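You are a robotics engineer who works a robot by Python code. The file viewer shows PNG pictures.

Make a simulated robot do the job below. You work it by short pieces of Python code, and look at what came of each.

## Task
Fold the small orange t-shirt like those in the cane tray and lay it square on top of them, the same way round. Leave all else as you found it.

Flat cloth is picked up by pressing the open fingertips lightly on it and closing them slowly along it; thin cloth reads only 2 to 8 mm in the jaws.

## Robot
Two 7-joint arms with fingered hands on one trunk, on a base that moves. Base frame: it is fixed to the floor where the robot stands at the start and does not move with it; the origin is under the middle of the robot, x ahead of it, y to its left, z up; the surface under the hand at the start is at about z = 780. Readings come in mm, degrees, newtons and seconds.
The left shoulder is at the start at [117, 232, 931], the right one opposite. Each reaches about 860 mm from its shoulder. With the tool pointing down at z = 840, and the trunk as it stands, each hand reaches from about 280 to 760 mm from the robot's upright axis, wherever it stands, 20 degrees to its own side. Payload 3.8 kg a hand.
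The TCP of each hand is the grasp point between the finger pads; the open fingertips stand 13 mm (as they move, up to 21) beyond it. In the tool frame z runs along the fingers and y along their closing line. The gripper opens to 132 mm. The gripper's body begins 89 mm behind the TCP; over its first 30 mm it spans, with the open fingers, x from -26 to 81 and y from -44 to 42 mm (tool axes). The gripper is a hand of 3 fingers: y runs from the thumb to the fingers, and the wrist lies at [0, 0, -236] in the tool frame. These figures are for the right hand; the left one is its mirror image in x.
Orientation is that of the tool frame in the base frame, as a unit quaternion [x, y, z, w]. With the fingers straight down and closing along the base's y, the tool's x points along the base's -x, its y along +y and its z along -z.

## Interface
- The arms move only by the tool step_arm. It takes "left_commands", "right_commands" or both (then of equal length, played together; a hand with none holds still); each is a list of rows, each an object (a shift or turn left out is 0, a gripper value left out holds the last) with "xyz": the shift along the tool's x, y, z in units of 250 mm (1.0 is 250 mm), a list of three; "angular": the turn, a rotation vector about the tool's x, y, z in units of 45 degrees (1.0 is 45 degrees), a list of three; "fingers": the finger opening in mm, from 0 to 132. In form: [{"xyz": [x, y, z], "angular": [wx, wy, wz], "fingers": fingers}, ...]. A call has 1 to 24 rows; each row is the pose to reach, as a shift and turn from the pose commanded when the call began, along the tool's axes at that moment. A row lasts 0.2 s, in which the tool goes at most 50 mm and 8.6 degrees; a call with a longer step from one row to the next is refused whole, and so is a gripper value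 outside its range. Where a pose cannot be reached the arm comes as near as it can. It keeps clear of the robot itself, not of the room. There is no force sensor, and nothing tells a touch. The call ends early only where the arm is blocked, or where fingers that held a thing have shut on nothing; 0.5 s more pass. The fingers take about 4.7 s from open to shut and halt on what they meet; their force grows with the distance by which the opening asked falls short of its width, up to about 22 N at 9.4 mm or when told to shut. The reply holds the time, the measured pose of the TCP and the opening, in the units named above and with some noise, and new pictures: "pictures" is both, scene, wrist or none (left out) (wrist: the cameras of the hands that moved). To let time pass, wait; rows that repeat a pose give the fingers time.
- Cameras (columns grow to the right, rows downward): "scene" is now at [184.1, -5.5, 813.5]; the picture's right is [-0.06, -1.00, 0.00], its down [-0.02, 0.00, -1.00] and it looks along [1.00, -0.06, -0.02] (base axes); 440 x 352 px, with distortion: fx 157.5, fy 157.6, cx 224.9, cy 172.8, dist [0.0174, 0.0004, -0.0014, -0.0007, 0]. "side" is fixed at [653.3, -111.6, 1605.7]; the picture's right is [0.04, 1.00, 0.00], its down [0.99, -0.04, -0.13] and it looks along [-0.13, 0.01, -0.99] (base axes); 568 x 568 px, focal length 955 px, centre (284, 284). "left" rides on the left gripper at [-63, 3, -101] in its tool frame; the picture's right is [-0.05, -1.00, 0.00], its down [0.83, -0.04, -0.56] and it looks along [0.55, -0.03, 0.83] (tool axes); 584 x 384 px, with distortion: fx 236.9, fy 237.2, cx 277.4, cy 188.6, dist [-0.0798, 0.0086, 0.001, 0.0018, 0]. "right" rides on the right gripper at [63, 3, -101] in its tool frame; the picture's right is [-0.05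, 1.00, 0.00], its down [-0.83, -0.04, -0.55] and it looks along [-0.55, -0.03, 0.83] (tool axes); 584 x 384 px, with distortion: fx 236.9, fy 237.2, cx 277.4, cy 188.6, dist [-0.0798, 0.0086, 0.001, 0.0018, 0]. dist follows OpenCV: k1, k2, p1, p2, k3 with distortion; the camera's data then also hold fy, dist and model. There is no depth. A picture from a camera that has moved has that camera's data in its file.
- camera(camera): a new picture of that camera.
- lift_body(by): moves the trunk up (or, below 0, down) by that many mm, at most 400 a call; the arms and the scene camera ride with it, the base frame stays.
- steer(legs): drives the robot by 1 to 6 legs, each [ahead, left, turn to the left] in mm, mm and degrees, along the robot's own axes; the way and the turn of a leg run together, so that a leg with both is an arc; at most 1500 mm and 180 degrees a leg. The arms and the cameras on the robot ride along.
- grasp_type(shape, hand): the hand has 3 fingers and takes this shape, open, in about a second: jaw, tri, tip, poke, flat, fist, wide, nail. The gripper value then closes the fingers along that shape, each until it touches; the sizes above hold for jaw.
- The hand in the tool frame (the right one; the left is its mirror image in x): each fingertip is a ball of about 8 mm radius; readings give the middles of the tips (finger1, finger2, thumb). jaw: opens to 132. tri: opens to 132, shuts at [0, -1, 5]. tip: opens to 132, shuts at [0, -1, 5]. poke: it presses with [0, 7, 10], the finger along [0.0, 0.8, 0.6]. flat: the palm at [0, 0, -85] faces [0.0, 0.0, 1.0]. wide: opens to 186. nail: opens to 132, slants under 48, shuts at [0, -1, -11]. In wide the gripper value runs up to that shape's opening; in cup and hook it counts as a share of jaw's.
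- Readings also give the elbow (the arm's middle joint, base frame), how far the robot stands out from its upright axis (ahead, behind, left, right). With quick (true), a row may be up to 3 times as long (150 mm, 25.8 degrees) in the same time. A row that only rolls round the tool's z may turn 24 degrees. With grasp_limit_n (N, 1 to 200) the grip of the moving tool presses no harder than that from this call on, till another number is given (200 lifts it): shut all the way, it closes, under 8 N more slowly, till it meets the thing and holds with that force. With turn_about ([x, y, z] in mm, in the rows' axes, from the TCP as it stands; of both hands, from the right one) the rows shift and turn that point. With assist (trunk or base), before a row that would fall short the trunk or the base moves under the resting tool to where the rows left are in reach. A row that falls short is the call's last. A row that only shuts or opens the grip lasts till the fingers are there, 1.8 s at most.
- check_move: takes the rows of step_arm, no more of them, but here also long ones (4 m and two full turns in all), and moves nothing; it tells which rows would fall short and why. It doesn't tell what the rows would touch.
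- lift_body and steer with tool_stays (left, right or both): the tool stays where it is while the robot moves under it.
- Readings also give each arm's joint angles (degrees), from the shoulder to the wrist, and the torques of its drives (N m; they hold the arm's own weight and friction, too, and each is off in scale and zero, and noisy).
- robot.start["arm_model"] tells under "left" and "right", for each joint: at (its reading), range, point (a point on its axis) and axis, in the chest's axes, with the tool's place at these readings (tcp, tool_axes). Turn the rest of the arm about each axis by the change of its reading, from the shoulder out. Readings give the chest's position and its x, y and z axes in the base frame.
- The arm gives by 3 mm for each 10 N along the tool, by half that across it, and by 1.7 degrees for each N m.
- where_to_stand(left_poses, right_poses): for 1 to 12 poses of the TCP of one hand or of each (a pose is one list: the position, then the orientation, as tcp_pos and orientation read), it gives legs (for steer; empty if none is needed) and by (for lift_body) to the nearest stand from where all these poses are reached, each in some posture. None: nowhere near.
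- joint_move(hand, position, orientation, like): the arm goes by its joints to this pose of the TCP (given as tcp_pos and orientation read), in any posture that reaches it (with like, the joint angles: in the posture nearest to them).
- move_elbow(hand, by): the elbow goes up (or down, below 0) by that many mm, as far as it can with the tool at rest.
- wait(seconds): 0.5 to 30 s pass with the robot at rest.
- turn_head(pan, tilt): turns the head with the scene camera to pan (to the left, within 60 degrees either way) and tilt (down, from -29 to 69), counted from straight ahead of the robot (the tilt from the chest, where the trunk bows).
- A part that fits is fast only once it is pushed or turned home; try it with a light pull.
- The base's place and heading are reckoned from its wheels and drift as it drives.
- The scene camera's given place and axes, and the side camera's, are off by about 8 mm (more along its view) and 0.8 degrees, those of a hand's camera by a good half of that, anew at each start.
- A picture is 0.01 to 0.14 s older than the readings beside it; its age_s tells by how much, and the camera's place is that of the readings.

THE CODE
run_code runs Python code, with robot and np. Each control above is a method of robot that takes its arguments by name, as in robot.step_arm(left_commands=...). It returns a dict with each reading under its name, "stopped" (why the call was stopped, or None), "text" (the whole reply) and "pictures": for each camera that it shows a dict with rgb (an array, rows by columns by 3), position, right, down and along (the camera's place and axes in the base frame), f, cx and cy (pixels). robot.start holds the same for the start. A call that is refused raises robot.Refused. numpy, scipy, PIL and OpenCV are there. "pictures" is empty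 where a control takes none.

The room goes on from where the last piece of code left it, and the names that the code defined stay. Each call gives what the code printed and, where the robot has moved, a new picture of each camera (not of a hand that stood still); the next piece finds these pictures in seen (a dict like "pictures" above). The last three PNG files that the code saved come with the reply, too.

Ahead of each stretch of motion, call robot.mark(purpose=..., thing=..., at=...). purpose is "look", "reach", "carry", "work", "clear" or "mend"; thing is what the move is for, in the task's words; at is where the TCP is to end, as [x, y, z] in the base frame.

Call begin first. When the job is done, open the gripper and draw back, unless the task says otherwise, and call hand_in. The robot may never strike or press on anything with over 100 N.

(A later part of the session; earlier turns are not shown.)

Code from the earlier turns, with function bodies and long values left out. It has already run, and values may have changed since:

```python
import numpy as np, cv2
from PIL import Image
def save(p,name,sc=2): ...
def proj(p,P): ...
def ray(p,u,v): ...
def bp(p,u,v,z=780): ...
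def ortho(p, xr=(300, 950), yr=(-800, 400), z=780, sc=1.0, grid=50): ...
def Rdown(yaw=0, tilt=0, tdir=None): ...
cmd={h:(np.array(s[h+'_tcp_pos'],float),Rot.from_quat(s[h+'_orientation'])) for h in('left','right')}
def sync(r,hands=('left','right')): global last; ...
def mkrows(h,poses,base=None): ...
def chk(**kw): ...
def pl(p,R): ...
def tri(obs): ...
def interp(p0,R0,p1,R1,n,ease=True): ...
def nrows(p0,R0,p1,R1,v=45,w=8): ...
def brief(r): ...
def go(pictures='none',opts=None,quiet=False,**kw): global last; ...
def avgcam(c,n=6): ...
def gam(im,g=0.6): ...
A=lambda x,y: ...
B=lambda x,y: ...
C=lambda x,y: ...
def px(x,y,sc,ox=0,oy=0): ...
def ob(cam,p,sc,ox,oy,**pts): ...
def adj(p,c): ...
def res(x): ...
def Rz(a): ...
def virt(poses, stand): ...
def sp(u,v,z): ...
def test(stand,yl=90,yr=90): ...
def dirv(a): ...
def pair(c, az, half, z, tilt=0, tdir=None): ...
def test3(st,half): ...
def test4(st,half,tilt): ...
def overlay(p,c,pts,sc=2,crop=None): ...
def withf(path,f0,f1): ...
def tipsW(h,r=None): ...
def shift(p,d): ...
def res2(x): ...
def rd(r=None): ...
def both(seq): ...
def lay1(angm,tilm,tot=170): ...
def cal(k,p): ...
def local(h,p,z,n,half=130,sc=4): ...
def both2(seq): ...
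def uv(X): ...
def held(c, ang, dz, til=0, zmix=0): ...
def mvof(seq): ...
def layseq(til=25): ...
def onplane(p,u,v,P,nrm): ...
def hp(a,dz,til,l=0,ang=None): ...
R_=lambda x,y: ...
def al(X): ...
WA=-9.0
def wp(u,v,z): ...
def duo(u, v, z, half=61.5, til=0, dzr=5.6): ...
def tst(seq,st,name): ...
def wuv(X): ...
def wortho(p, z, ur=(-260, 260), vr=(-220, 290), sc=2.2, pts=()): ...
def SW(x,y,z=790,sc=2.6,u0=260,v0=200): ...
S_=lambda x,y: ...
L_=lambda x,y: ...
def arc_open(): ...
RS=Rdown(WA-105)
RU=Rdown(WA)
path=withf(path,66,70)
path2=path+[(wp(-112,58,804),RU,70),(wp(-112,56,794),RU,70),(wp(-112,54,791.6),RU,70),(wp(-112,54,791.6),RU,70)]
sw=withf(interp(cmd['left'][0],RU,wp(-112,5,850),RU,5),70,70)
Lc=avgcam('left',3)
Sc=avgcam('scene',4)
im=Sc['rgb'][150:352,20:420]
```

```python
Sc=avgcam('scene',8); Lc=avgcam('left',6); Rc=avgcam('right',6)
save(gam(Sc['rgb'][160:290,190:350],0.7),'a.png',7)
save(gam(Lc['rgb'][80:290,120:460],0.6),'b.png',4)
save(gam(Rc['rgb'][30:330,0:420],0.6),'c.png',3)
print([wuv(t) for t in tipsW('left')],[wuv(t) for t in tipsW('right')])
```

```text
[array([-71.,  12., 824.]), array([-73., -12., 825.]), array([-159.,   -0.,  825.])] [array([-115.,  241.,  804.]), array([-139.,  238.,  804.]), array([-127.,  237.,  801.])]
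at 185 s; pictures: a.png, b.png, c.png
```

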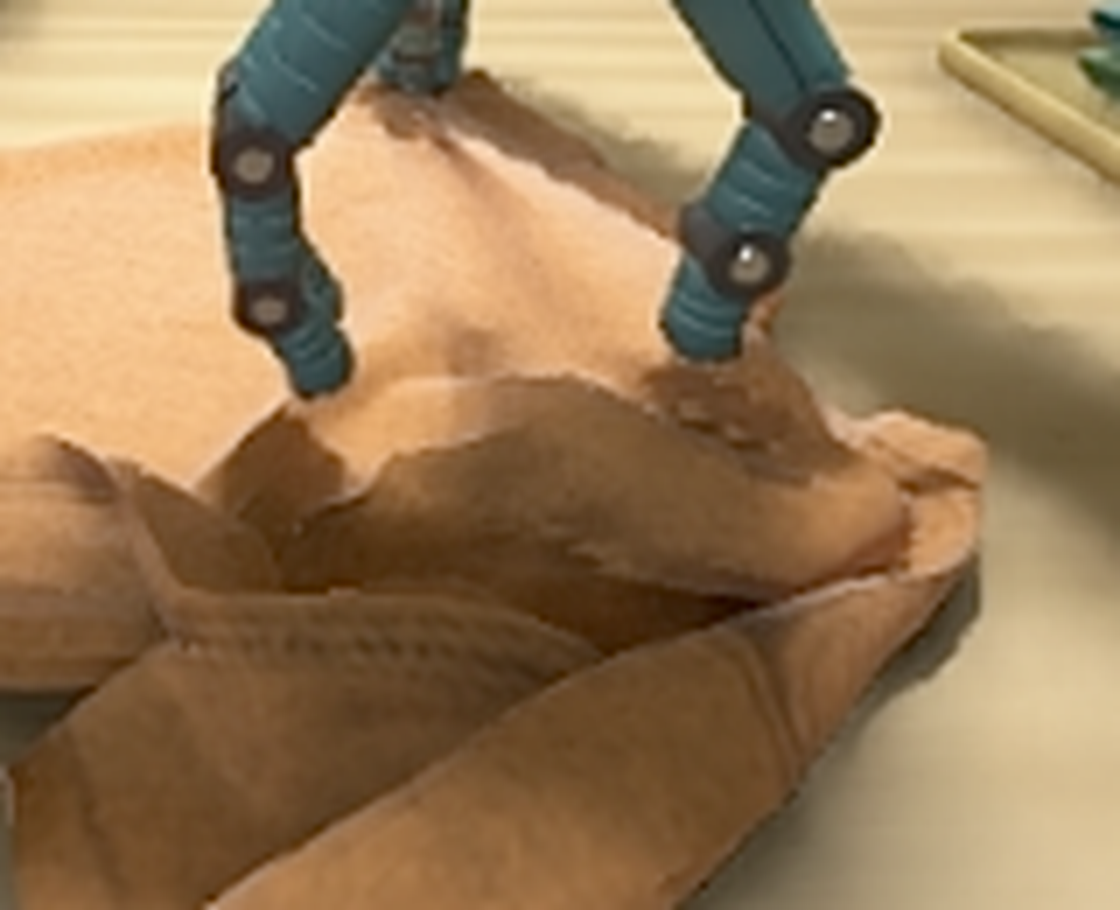

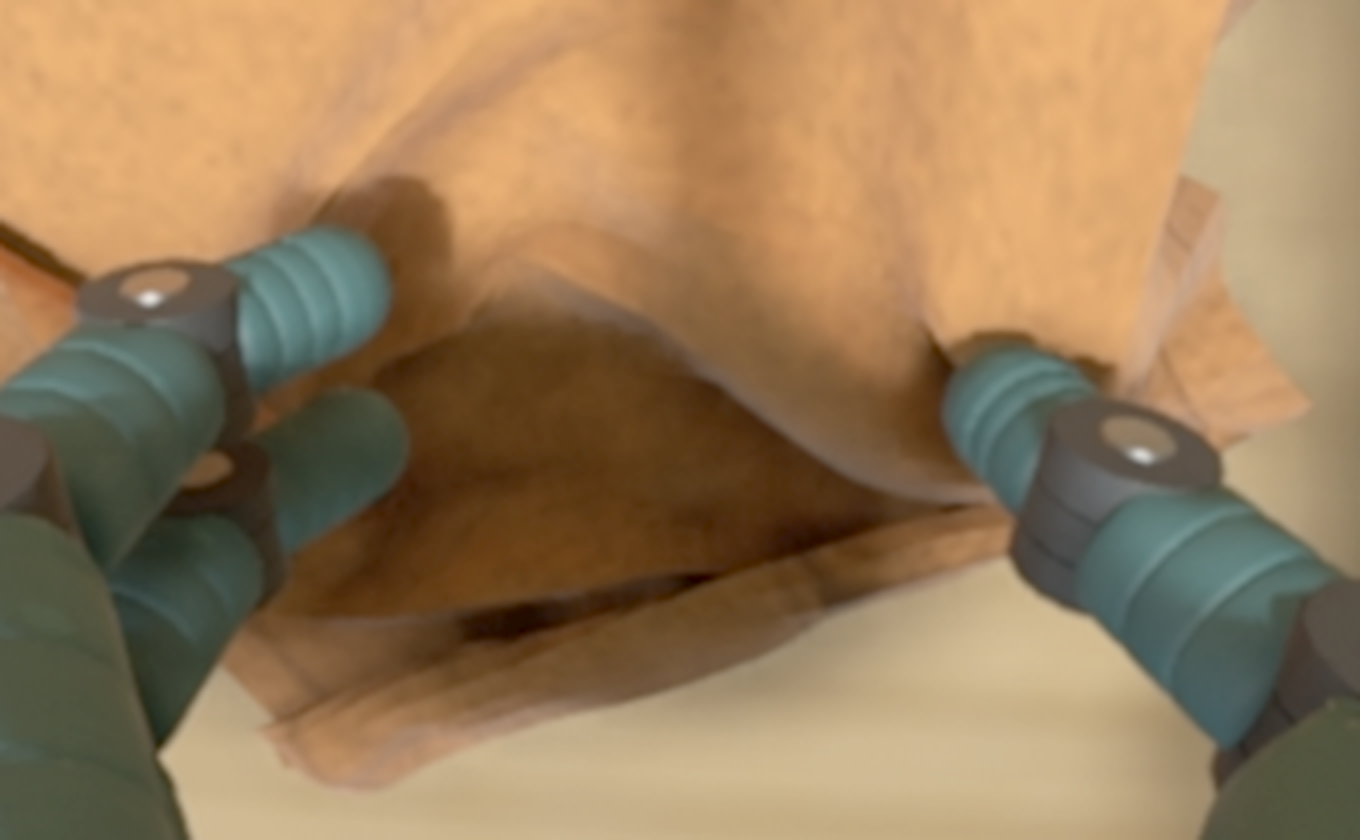

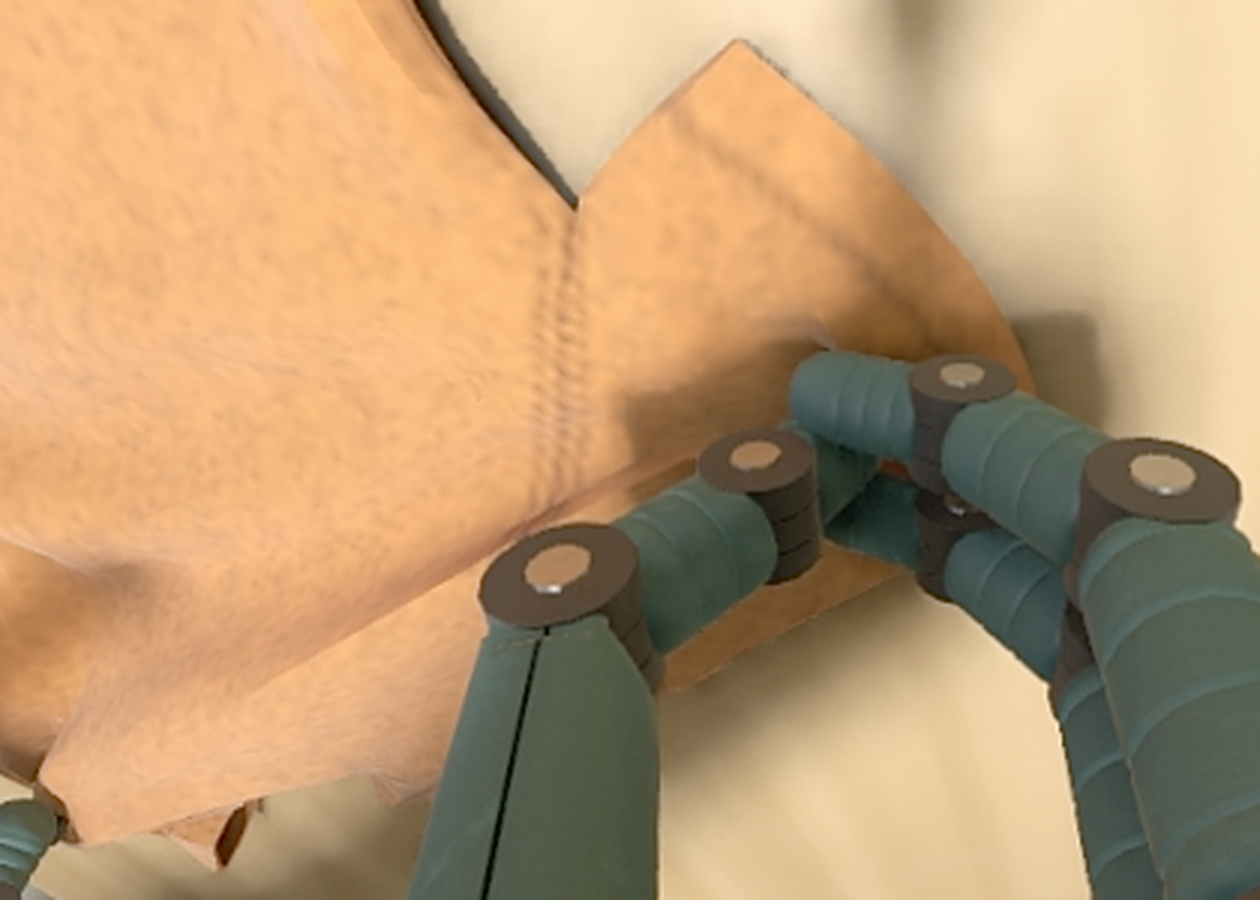

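```python
sw=withf(interp(cmd['left'][0],RU,wp(-115,8,862),RU,8),72,104)
r=go(left=sw,quiet=True); rd()
Sc=avgcam('scene',4); Lc=avgcam('left',3)
save(gam(Sc['rgb'][130:330,150:390],0.7),'a.png',5)
save(gam(Lc['rgb'],0.7),'b.png',2)
```

```text
left dz -0.2 z 861.8 gap 104.4 tips [[-12.1, 58.5, 5.7], [12.2, 58.5, 6.4], [0.1, -65.3, 2.5]] tq [12.35, 2.37, 8.6, 0.2, 0.25, -0.21, -0.1]
right dz 0.2 z 804.2 gap 0.0 tips [[11.8, -4.2, 0.5], [-11.8, -1.8, 0.8], [-0.3, -5.2, 2.9]] tq [20.64, 4.94, 2.86, -2.24, -0.1, 0.53, -0.01]
at 187 s; pictures: scene, left, side, a.png, b.png
```

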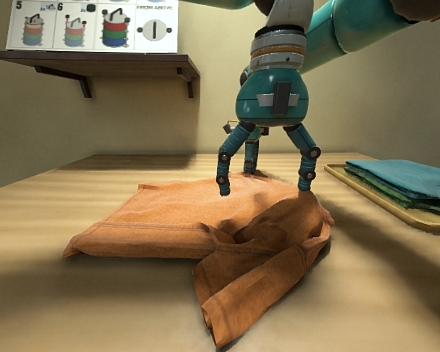

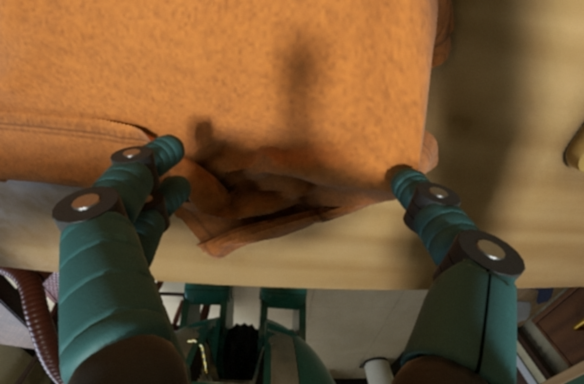

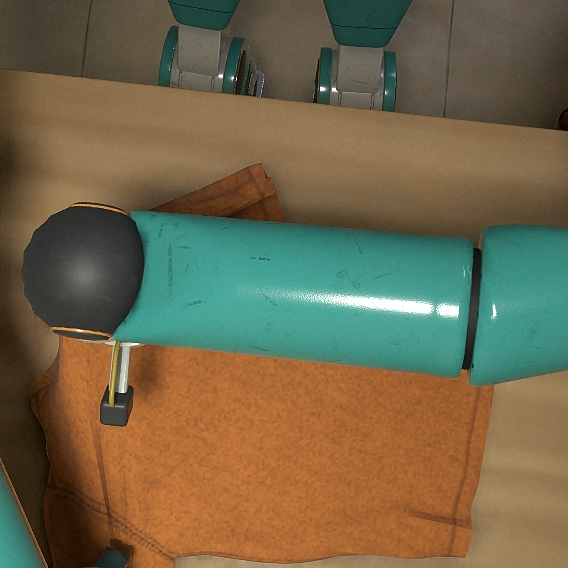

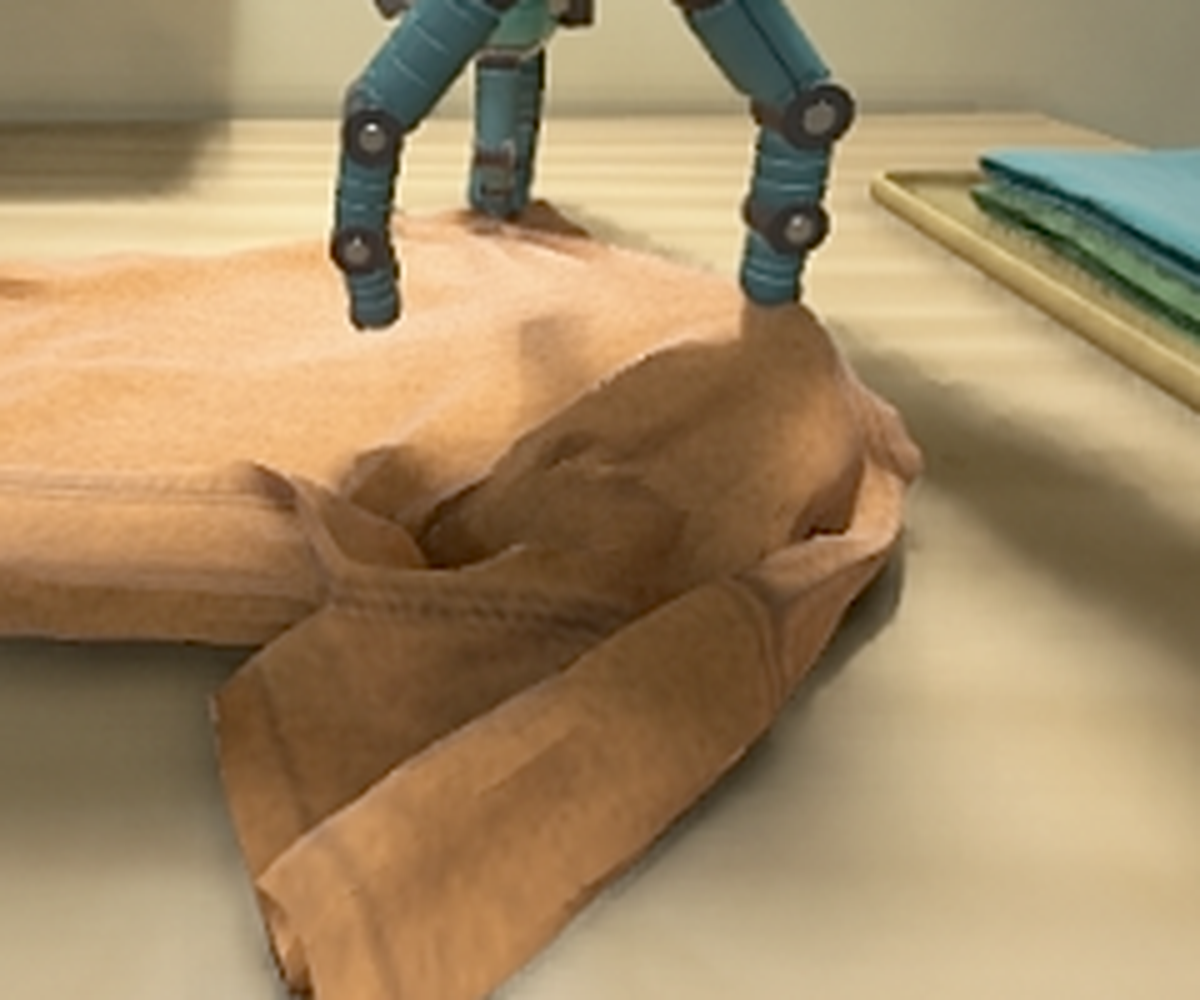

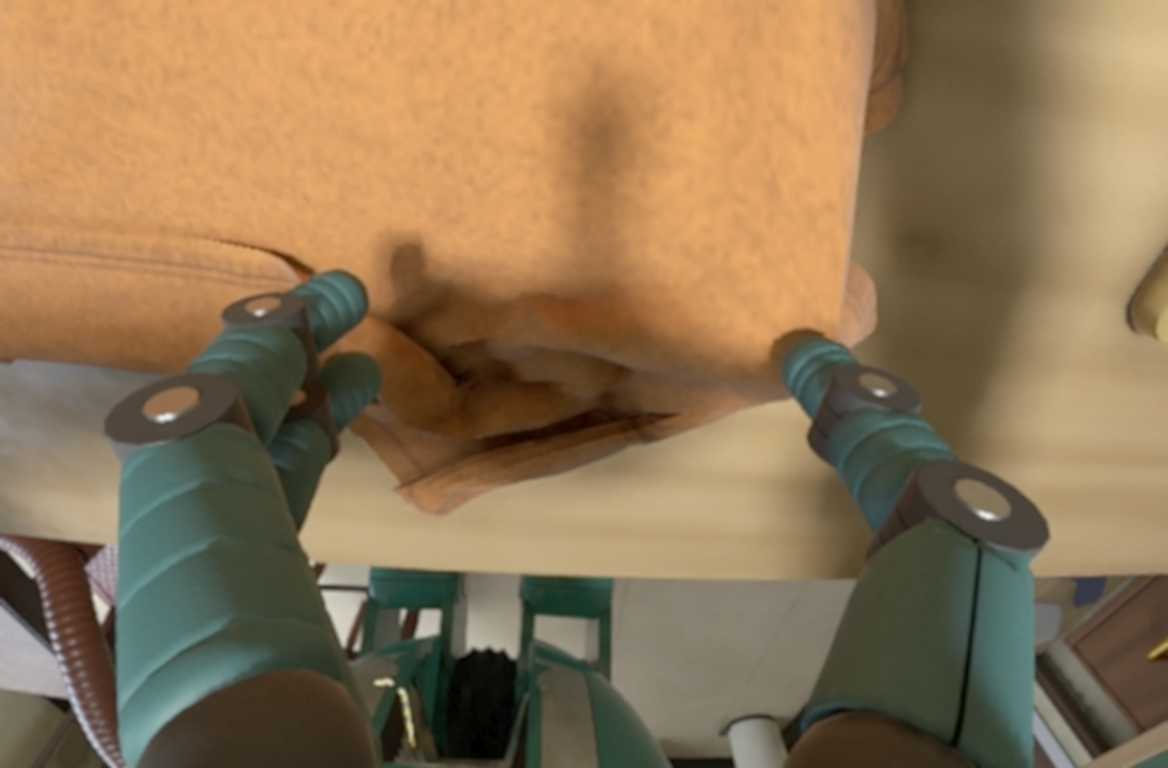

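```python
robot.mark(purpose='mend',thing='orange t-shirt snagged on the left thumb',at=[float(x) for x in wp(-135,225,850)])
Lp=withf(interp(cmd['left'][0],RU,wp(-108,16,835),RU,5),104,104)
pr=cmd['right'][0]
Rp=[(pr,RS,f) for f in np.linspace(8,44,10)]
Lp=Lp+[Lp[-1]]*5
r=go(left=Lp,right=Rp,quiet=True); rd()
Rp=withf(interp(pr,RS,wp(-132,232,845),RS,5),44,44)
r=go(right=Rp,quiet=True); rd()
Sc=avgcam('scene',4); Rc=avgcam('right',3)
save(gam(Sc['rgb'][130:330,150:390],0.7),'a.png',5)
save(gam(Rc['rgb'],0.7),'b.png',2)
```

```text
left dz 0.3 z 835.3 gap 104.7 tips [[-12.1, 58.5, 5.7], [12.2, 58.5, 6.4], [0.4, -61.2, 4.5]] tq [12.77, 3.57, 8.47, 0.59, -0.16, -0.01, 0.02]
right dz 0.1 z 804.1 gap 44.2 tips [[11.6, 29.9, 4.8], [-12.1, 30.0, 4.8], [-0.2, -30.5, 4.0]] tq [20.37, 4.71, 2.83, -2.0, 0.0, 0.07, -0.03]
left dz 0.2 z 835.2 gap 104.7 tips [[-12.1, 58.5, 5.7], [12.2, 58.5, 6.4], [0.4, -61.2, 4.5]] tq [12.55, 3.3, 8.2, 0.47, -0.13, 0.03, 0.03]
right dz -0.5 z 844.5 gap 44.8 tips [[11.6, 29.9, 4.8], [-12.1, 30.0, 4.8], [-0.2, -30.5, 4.0]] tq [19.97, 4.64, 4.15, -2.17, 0.07, -0.03, -0.07]
at 191 s; pictures: scene, right, left, side, a.png, b.png
```

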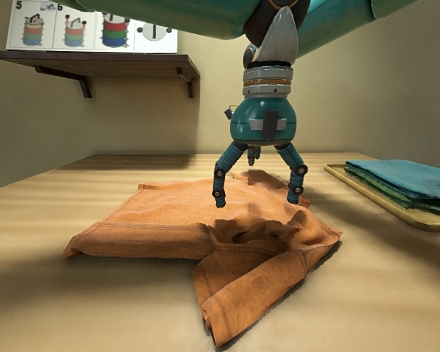

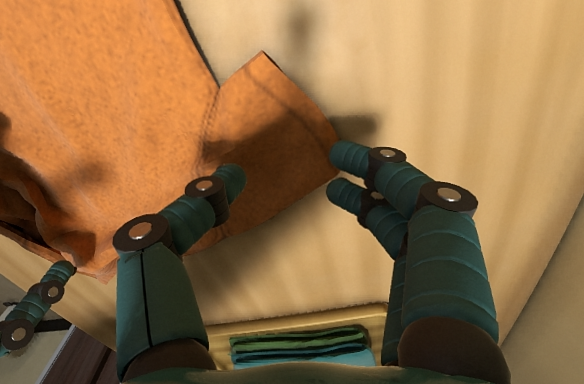

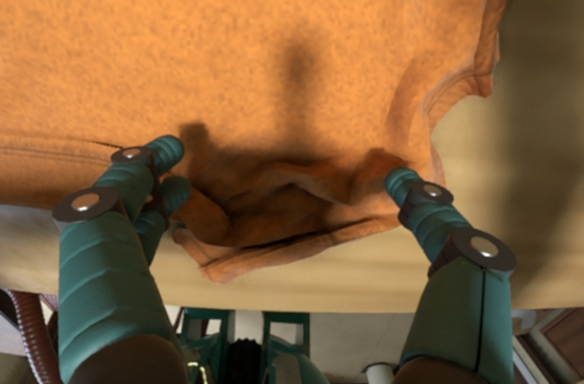

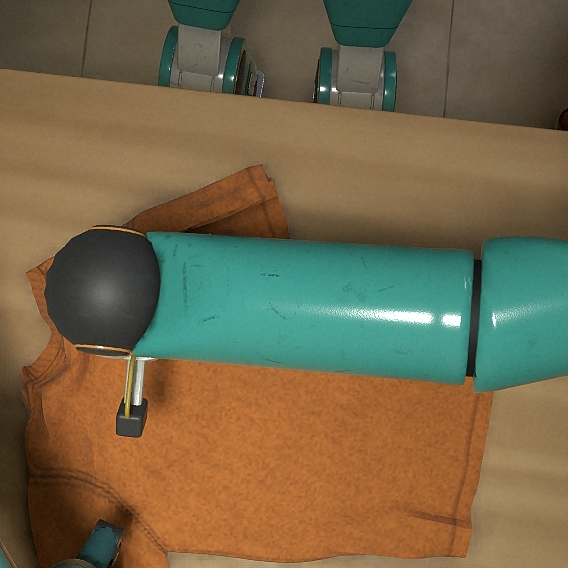

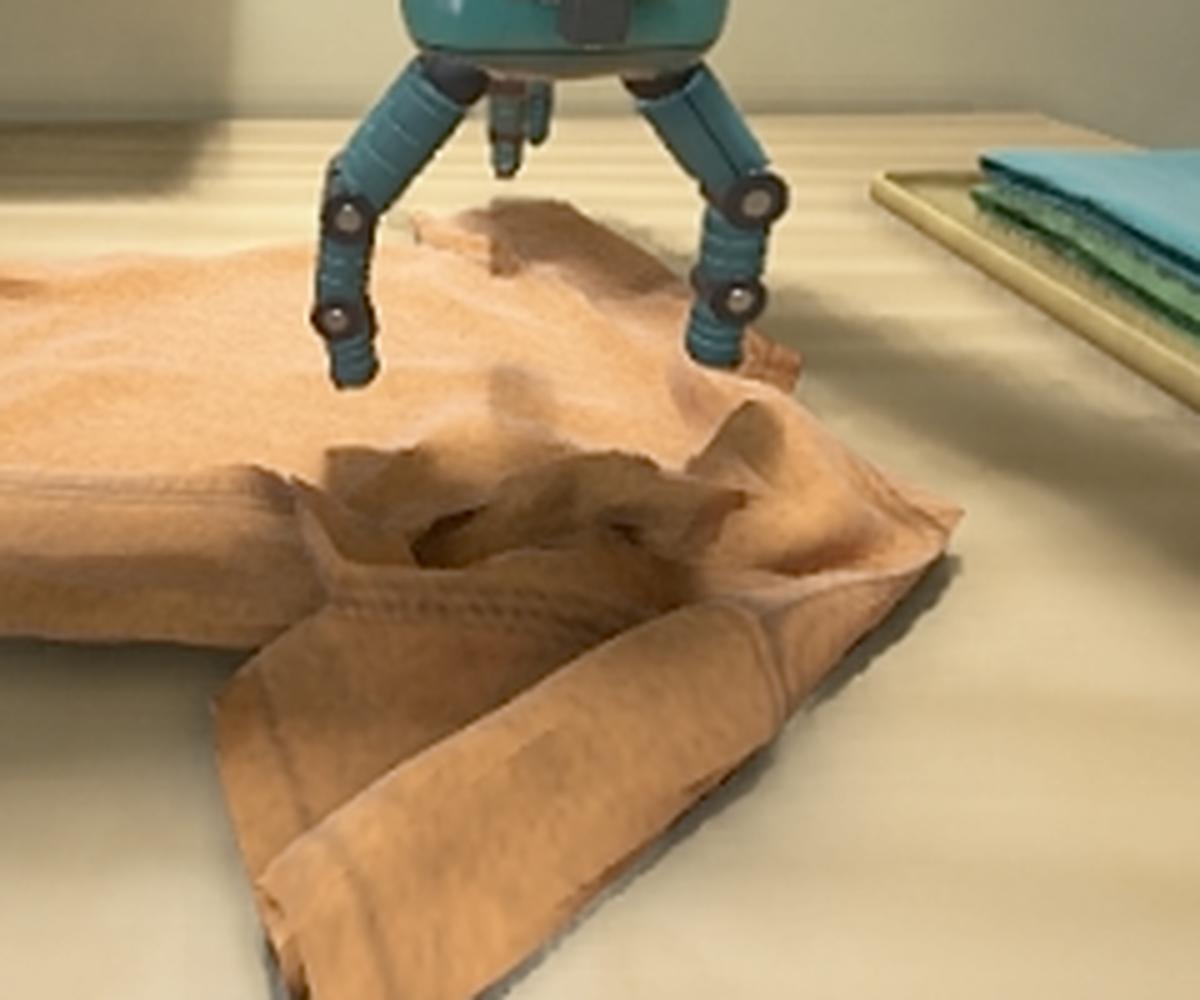

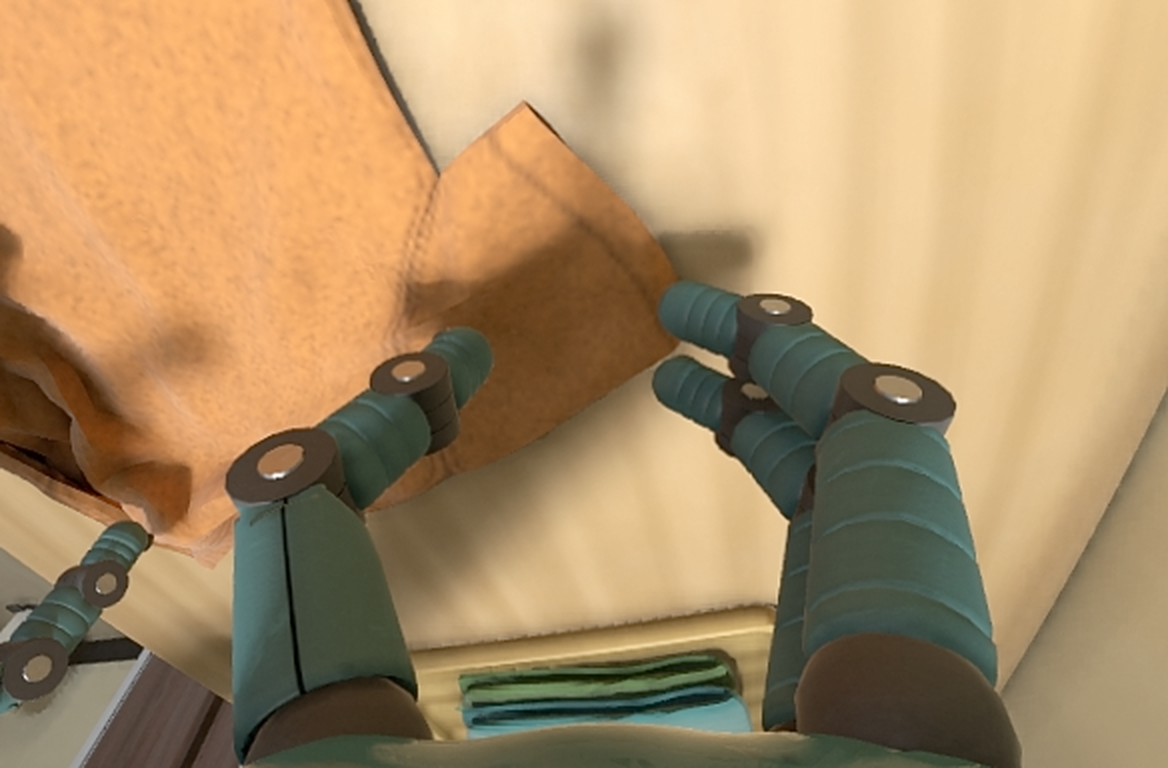

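```python
RP=Rdown(WA-90)
robot.mark(purpose='mend',thing='orange t-shirt snagged on the left thumb',at=[float(x) for x in wp(-160,118,794)])
n=10
RT=Rdown(WA,22,WA)
Lp=withf(interp(cmd['left'][0],RU,wp(-108,14,835),RT,5),104,104); Lp+=[Lp[-1]]*(n+3-5)
p0=cmd['right'][0]; p1=wp(-160,118,806)
Rp=interp(p0,RS,p1,RP,n)
Rp=[(np.array([q[0][0],q[0][1],p0[2]+(806-p0[2])*((i+1)/n)**2]),q[1]) for i,q in enumerate(Rp)]
Rp=withf(Rp,44,40)+[(wp(-160,118,798),RP,40),(wp(-160,118,794),RP,40),(wp(-160,118,794),RP,40)]
print(chk(left=Lp,right=Rp))
r=go(left=Lp,right=Rp,quiet=True); rd()
Sc=avgcam('scene',4); Rc=avgcam('right',3)
save(gam(Sc['rgb'][130:330,150:390],0.7),'a.png',5)
```

```text
every row is in reach
left fingertips at the last pose, as now bent (base frame): [[599.0, -153.0, 834.0], [577.0, -149.0, 825.0], [569.0, -270.0, 831.0]]
right fingertips at the last pose, as now bent (base frame): [[702.0, -269.0, 789.0], [699.0, -293.0, 789.0], [640.0, -272.0, 790.0]]
left dz 0.0 z 835.0 gap 104.7 tips [[-12.1, 58.5, 5.7], [12.2, 58.5, 6.4], [0.4, -61.2, 4.5]] tq [11.11, 3.25, 8.52, 0.84, -0.38, 0.2, -0.02]
right dz 3.7 z 797.7 gap 39.5 tips [[11.3, 27.2, 4.5], [-12.6, 26.8, 5.4], [-0.2, -28.5, 3.7]] tq [13.71, 3.16, 3.69, -0.42, -0.03, 0.5, 0.0]
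at 194 s; pictures: scene, right, left, side, a.png
```

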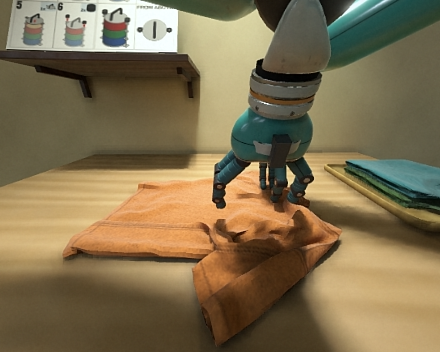

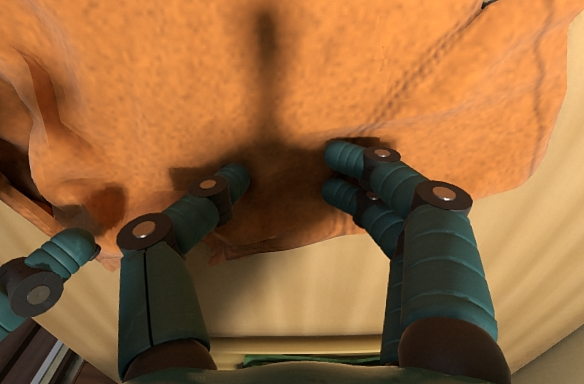

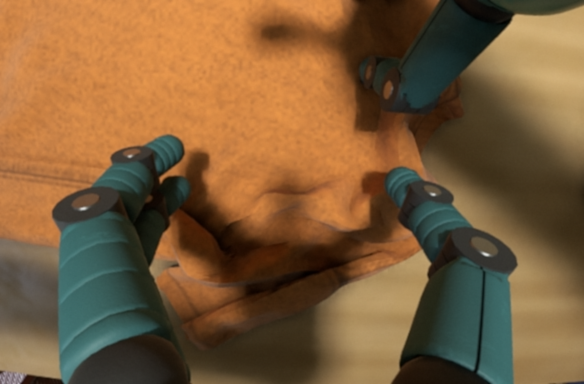

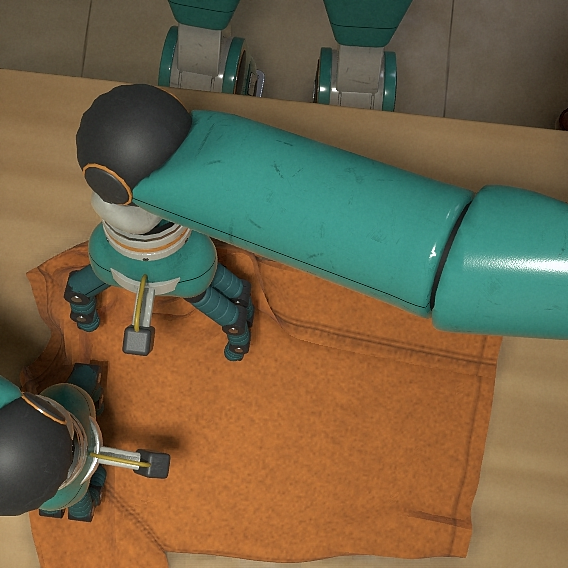

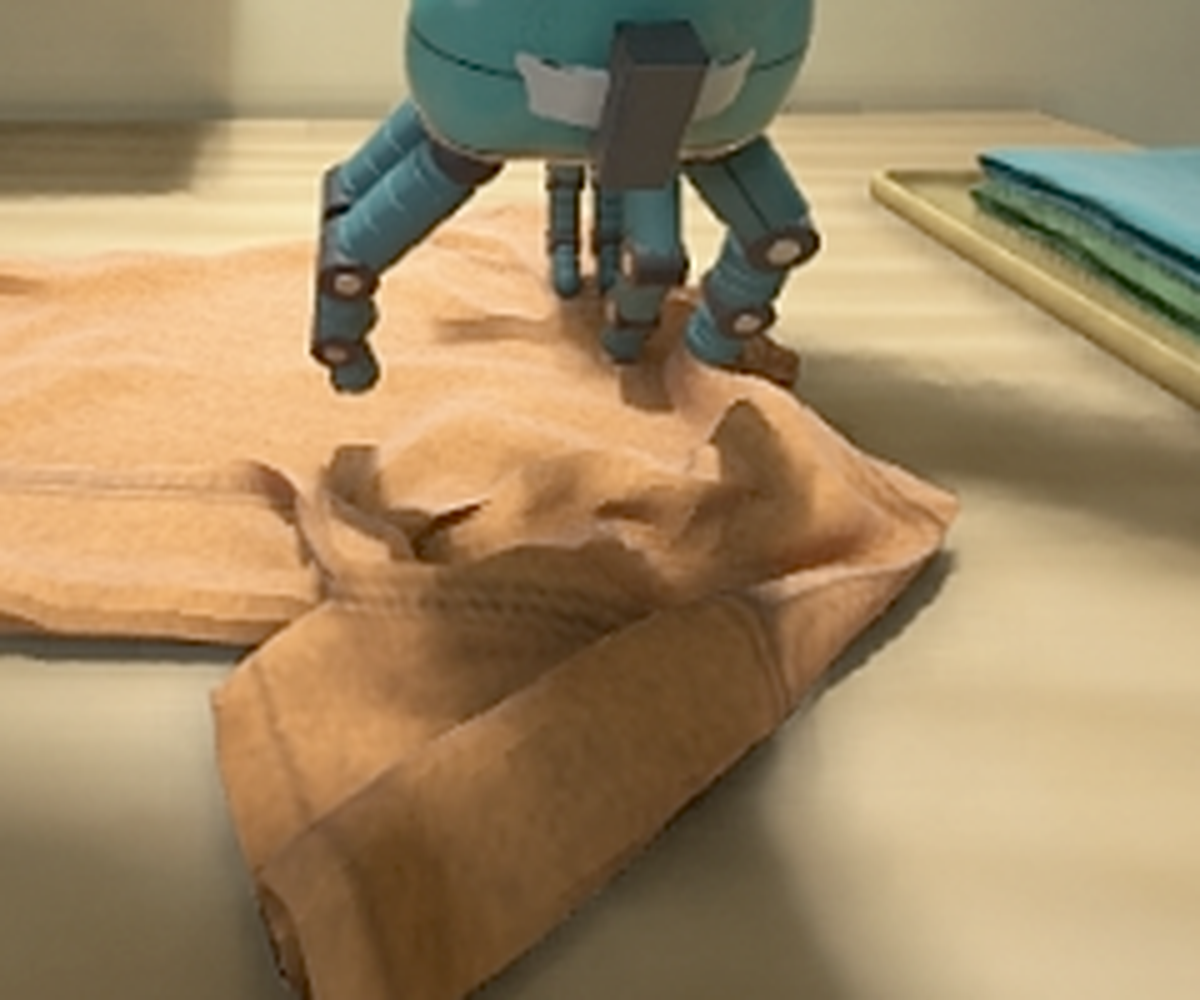

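```python
robot.mark(purpose='mend',thing='orange t-shirt snagged on the left thumb',at=[float(x) for x in wp(-106,-4,880)])
Lp=withf(interp(cmd['left'][0],RT,wp(-106,-4,880),RT,6),104,104)
r=go(left=Lp,quiet=True); rd()
Sc=avgcam('scene',4)
save(gam(Sc['rgb'][130:330,150:390],0.7),'a.png',5)
```

```text
left dz 0.7 z 880.7 gap 104.7 tips [[-12.1, 58.5, 5.7], [12.2, 58.5, 6.4], [0.4, -61.2, 4.5]] tq [11.59, 3.52, 7.71, -0.33, -0.41, 0.24, -0.07]
right dz 3.8 z 797.8 gap 40.6 tips [[11.6, 27.3, 5.6], [-11.3, 29.0, 5.4], [-0.2, -28.5, 3.7]] tq [13.42, 3.44, 3.91, -1.09, -0.12, 0.43, -0.05]
at 196 s; pictures: scene, left, side, a.png
```

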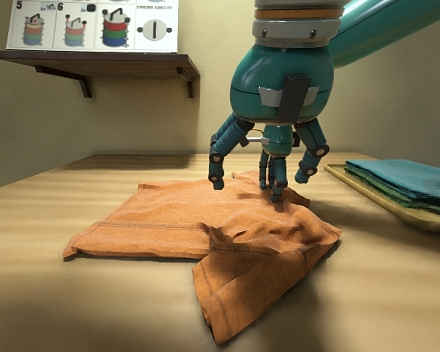

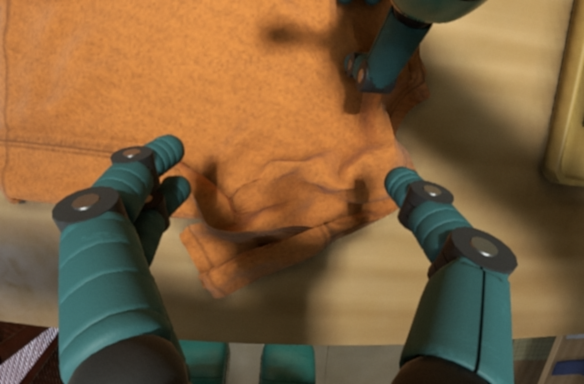

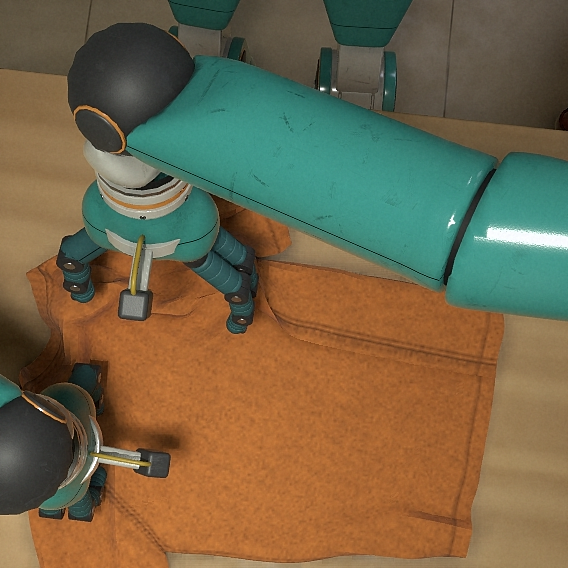

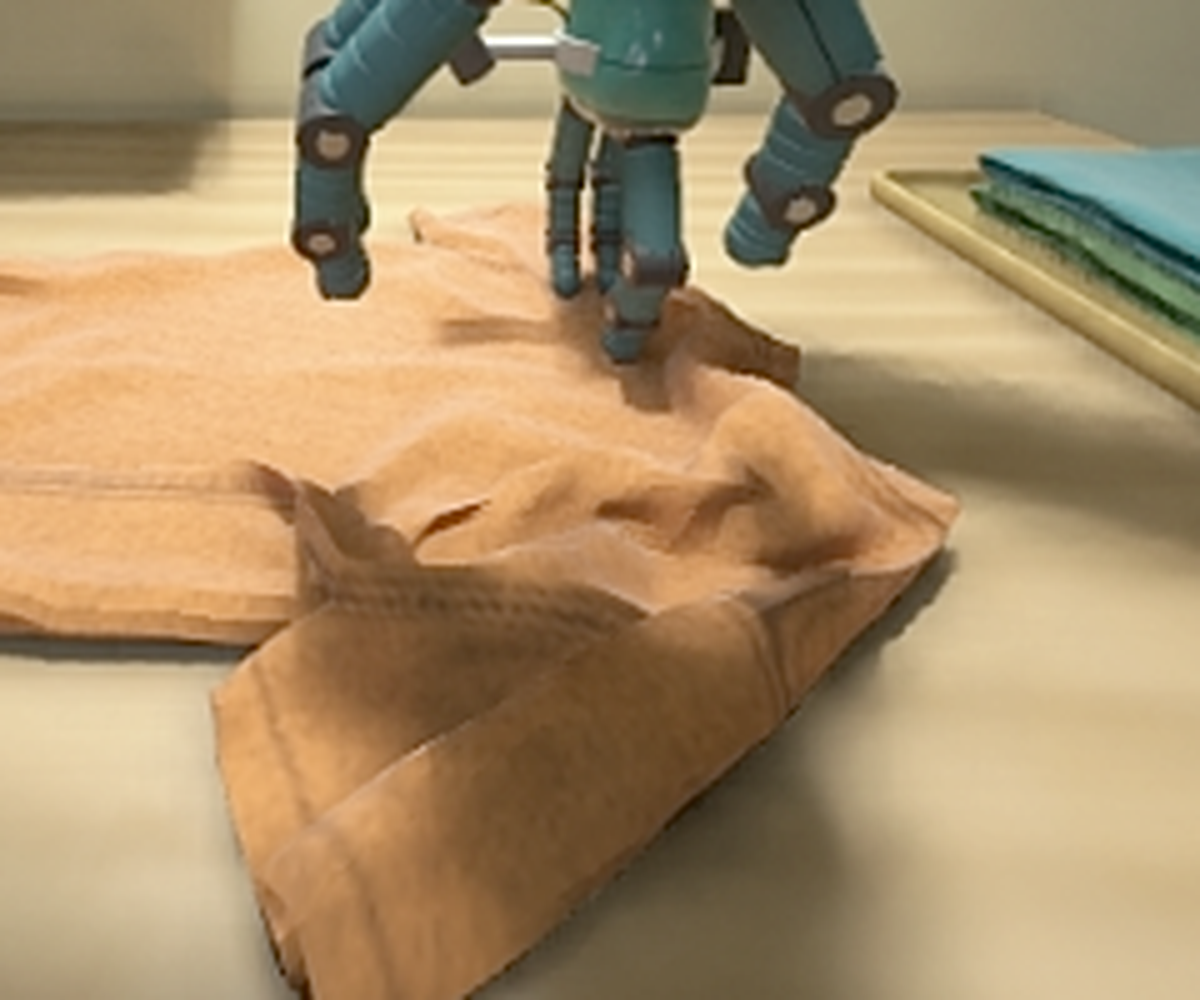

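```python
Lc=avgcam('left',6); Sc=avgcam('scene',8)
Lq=cal('left',Lc); Sq=cal('scene',Sc)
a=wortho(Lq,792,ur=(-270,40),vr=(-170,110),sc=3.5)
b=wortho(Sq,792,ur=(-270,40),vr=(-170,110),sc=3.5)
Image.fromarray(a).save('a.png'); Image.fromarray(b).save('b.png')
save(gam(Lc['rgb'][130:320,160:460],0.8),'c.png',4)
```

```text
at 196 s; pictures: a.png, b.png, c.png
```

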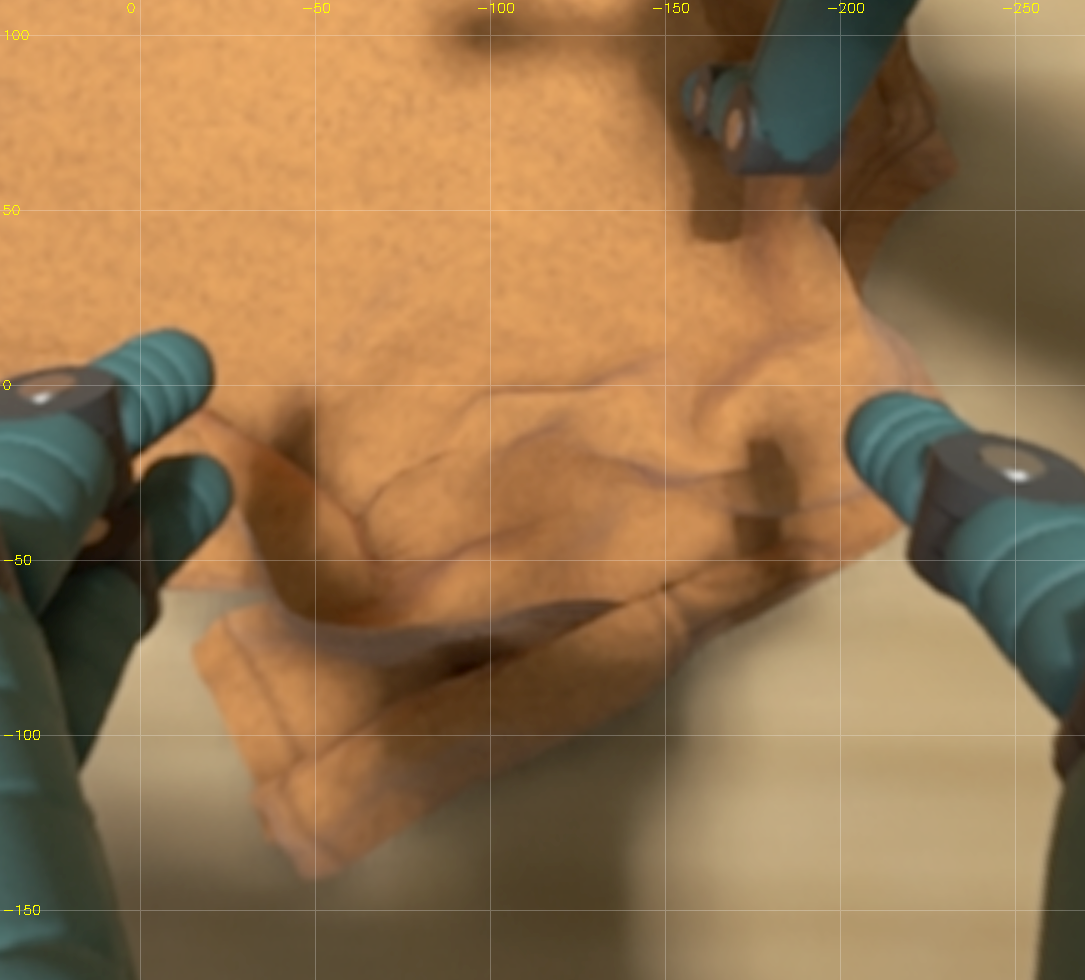

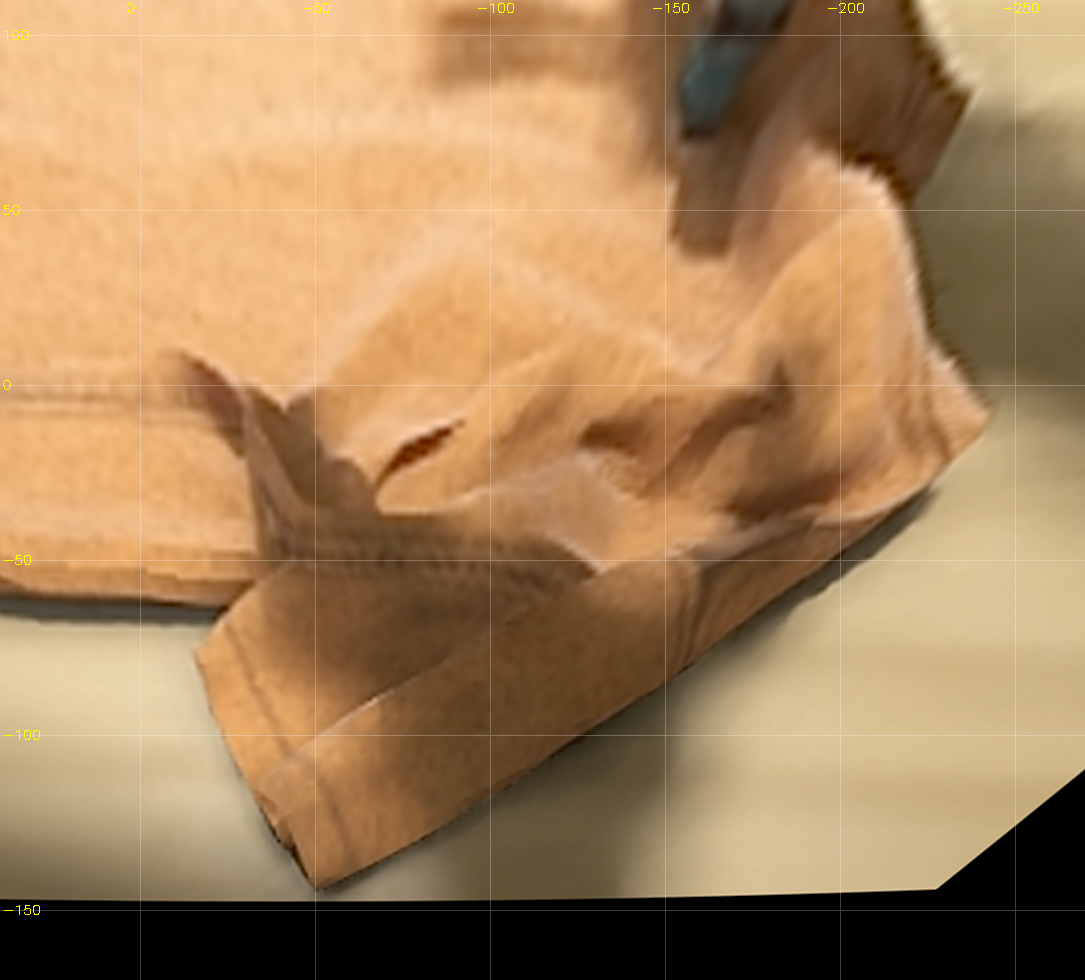

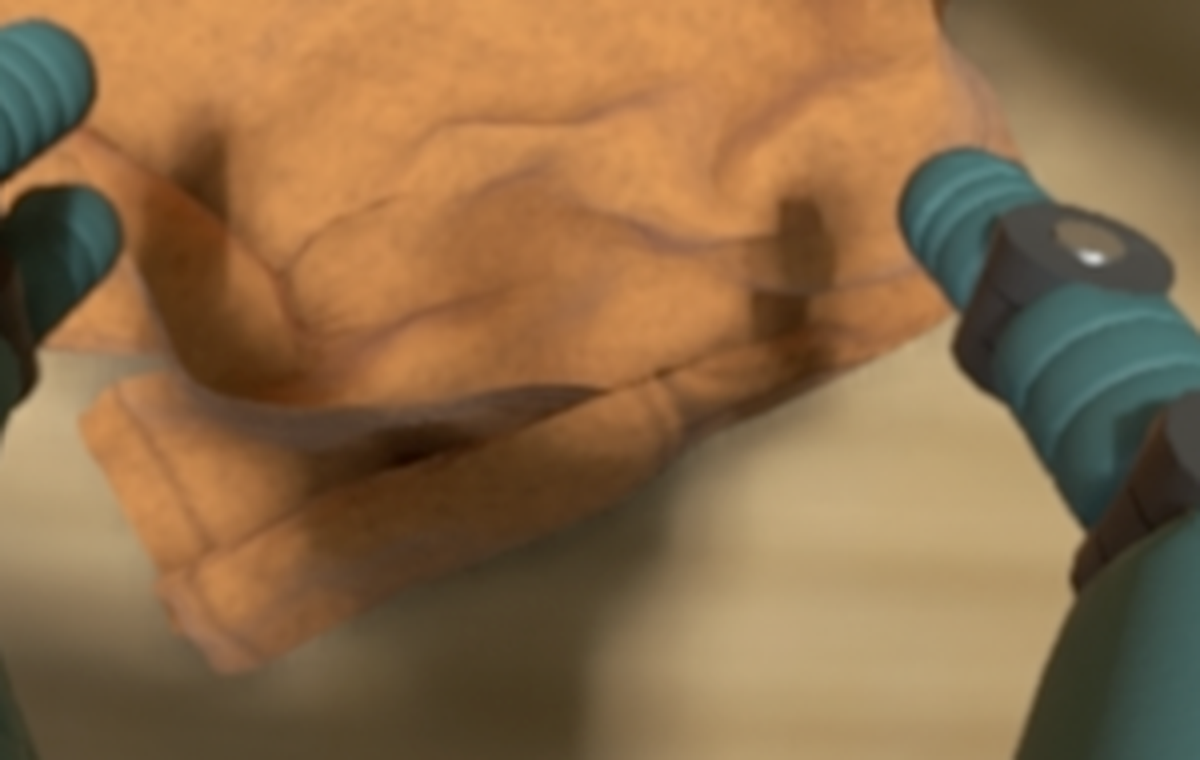

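```python
YN=WA+119
RN=Rdown(YN)
robot.mark(purpose='mend',thing='orange t-shirt near sleeve',at=[float(x) for x in wp(-77,-106,793)])
n=15
p0=cmd['left'][0]; p1=wp(-77,-106,828)
Lp=interp(p0,RT,p1,RN,n,ease=False)
Lp=[(np.array([q[0][0],q[0][1],p0[2]+(828-p0[2])*((i+1)/n)**2]),q[1]) for i,q in enumerate(Lp)]
Lp=withf(Lp,100,42)
print(chk(left=Lp))
# later poses
test=[(wp(-77,-106,793),RN),(wp(-110,-150,860),Rdown(WA+140)),(wp(-135,-165,930),Rdown(WA+145,15,WA+90)),(wp(-135,-90,925),Rdown(WA+110,30,WA+90)),(wp(-135,0,880),Rdown(WA+60,30,WA+90)),(wp(-135,65,805),Rdown(WA+30,30,WA+90))]
print(chk(left=Lp[-1:]+test))
```

```text
every row is in reach
left fingertips at the last pose, as now bent (base frame): [[404.0, -169.0, 822.0], [412.0, -191.0, 822.0], [521.0, -139.0, 824.0]]
left hand would fall short: row 6, 7 (row 6: the arm would meet the other arm; short by 18.0 mm and 9.0 degrees; the last pose is in reach with the trunk moved by -200.0 mm; with assist the robot looks for a place from which the rows are in reach)
left fingertips at the last pose, as now bent (base frame): [[612.0, -189.0, 829.0], [590.0, -196.0, 823.0], [647.0, -292.0, 775.0]]
at 196 s; pictures: scene, side
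```

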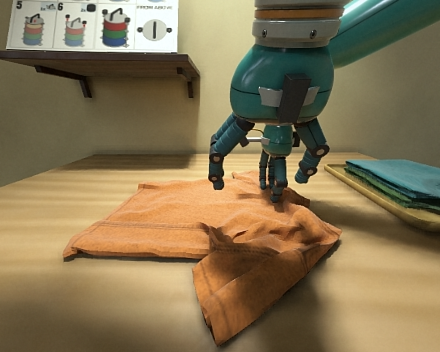

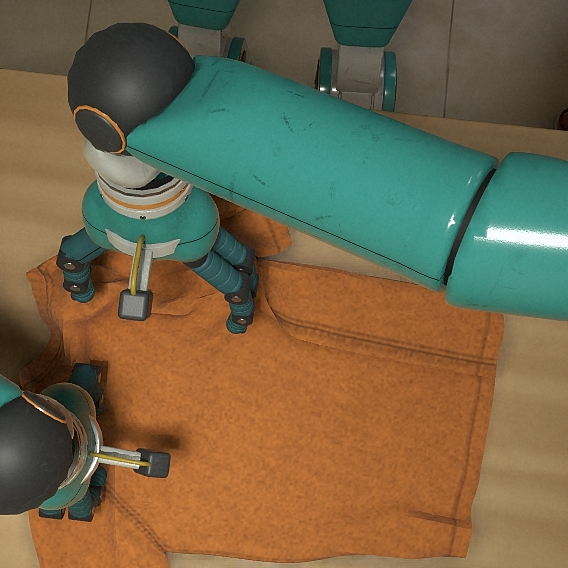

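```python
r=go(left=Lp,quiet=True); rd()
Lc=avgcam('left',5); Sc=avgcam('scene',5)
Image.fromarray(wortho(cal('left',Lc),792,ur=(-200,20),vr=(-190,10),sc=4.5,pts=tipsW('left'))).save('a.png')
save(gam(Lc['rgb'],0.75),'b.png',2)
save(gam(Sc['rgb'][170:352,150:390],0.7),'c.png',5)
```

```text
left dz -0.3 z 827.7 gap 40.9 tips [[-12.1, 28.3, 4.8], [11.8, 29.0, 6.1], [0.9, -29.1, 4.1]] tq [10.87, 2.72, 7.65, 1.45, -0.06, 0.01, -0.03]
right dz 3.9 z 797.9 gap 40.0 tips [[12.5, 28.1, 6.4], [-12.6, 28.1, 5.1], [-0.2, -28.5, 3.7]] tq [12.85, 2.72, 3.65, -0.66, 0.24, 0.08, -0.07]
at 200 s; pictures: scene, left, side, a.png, b.png, c.png
```

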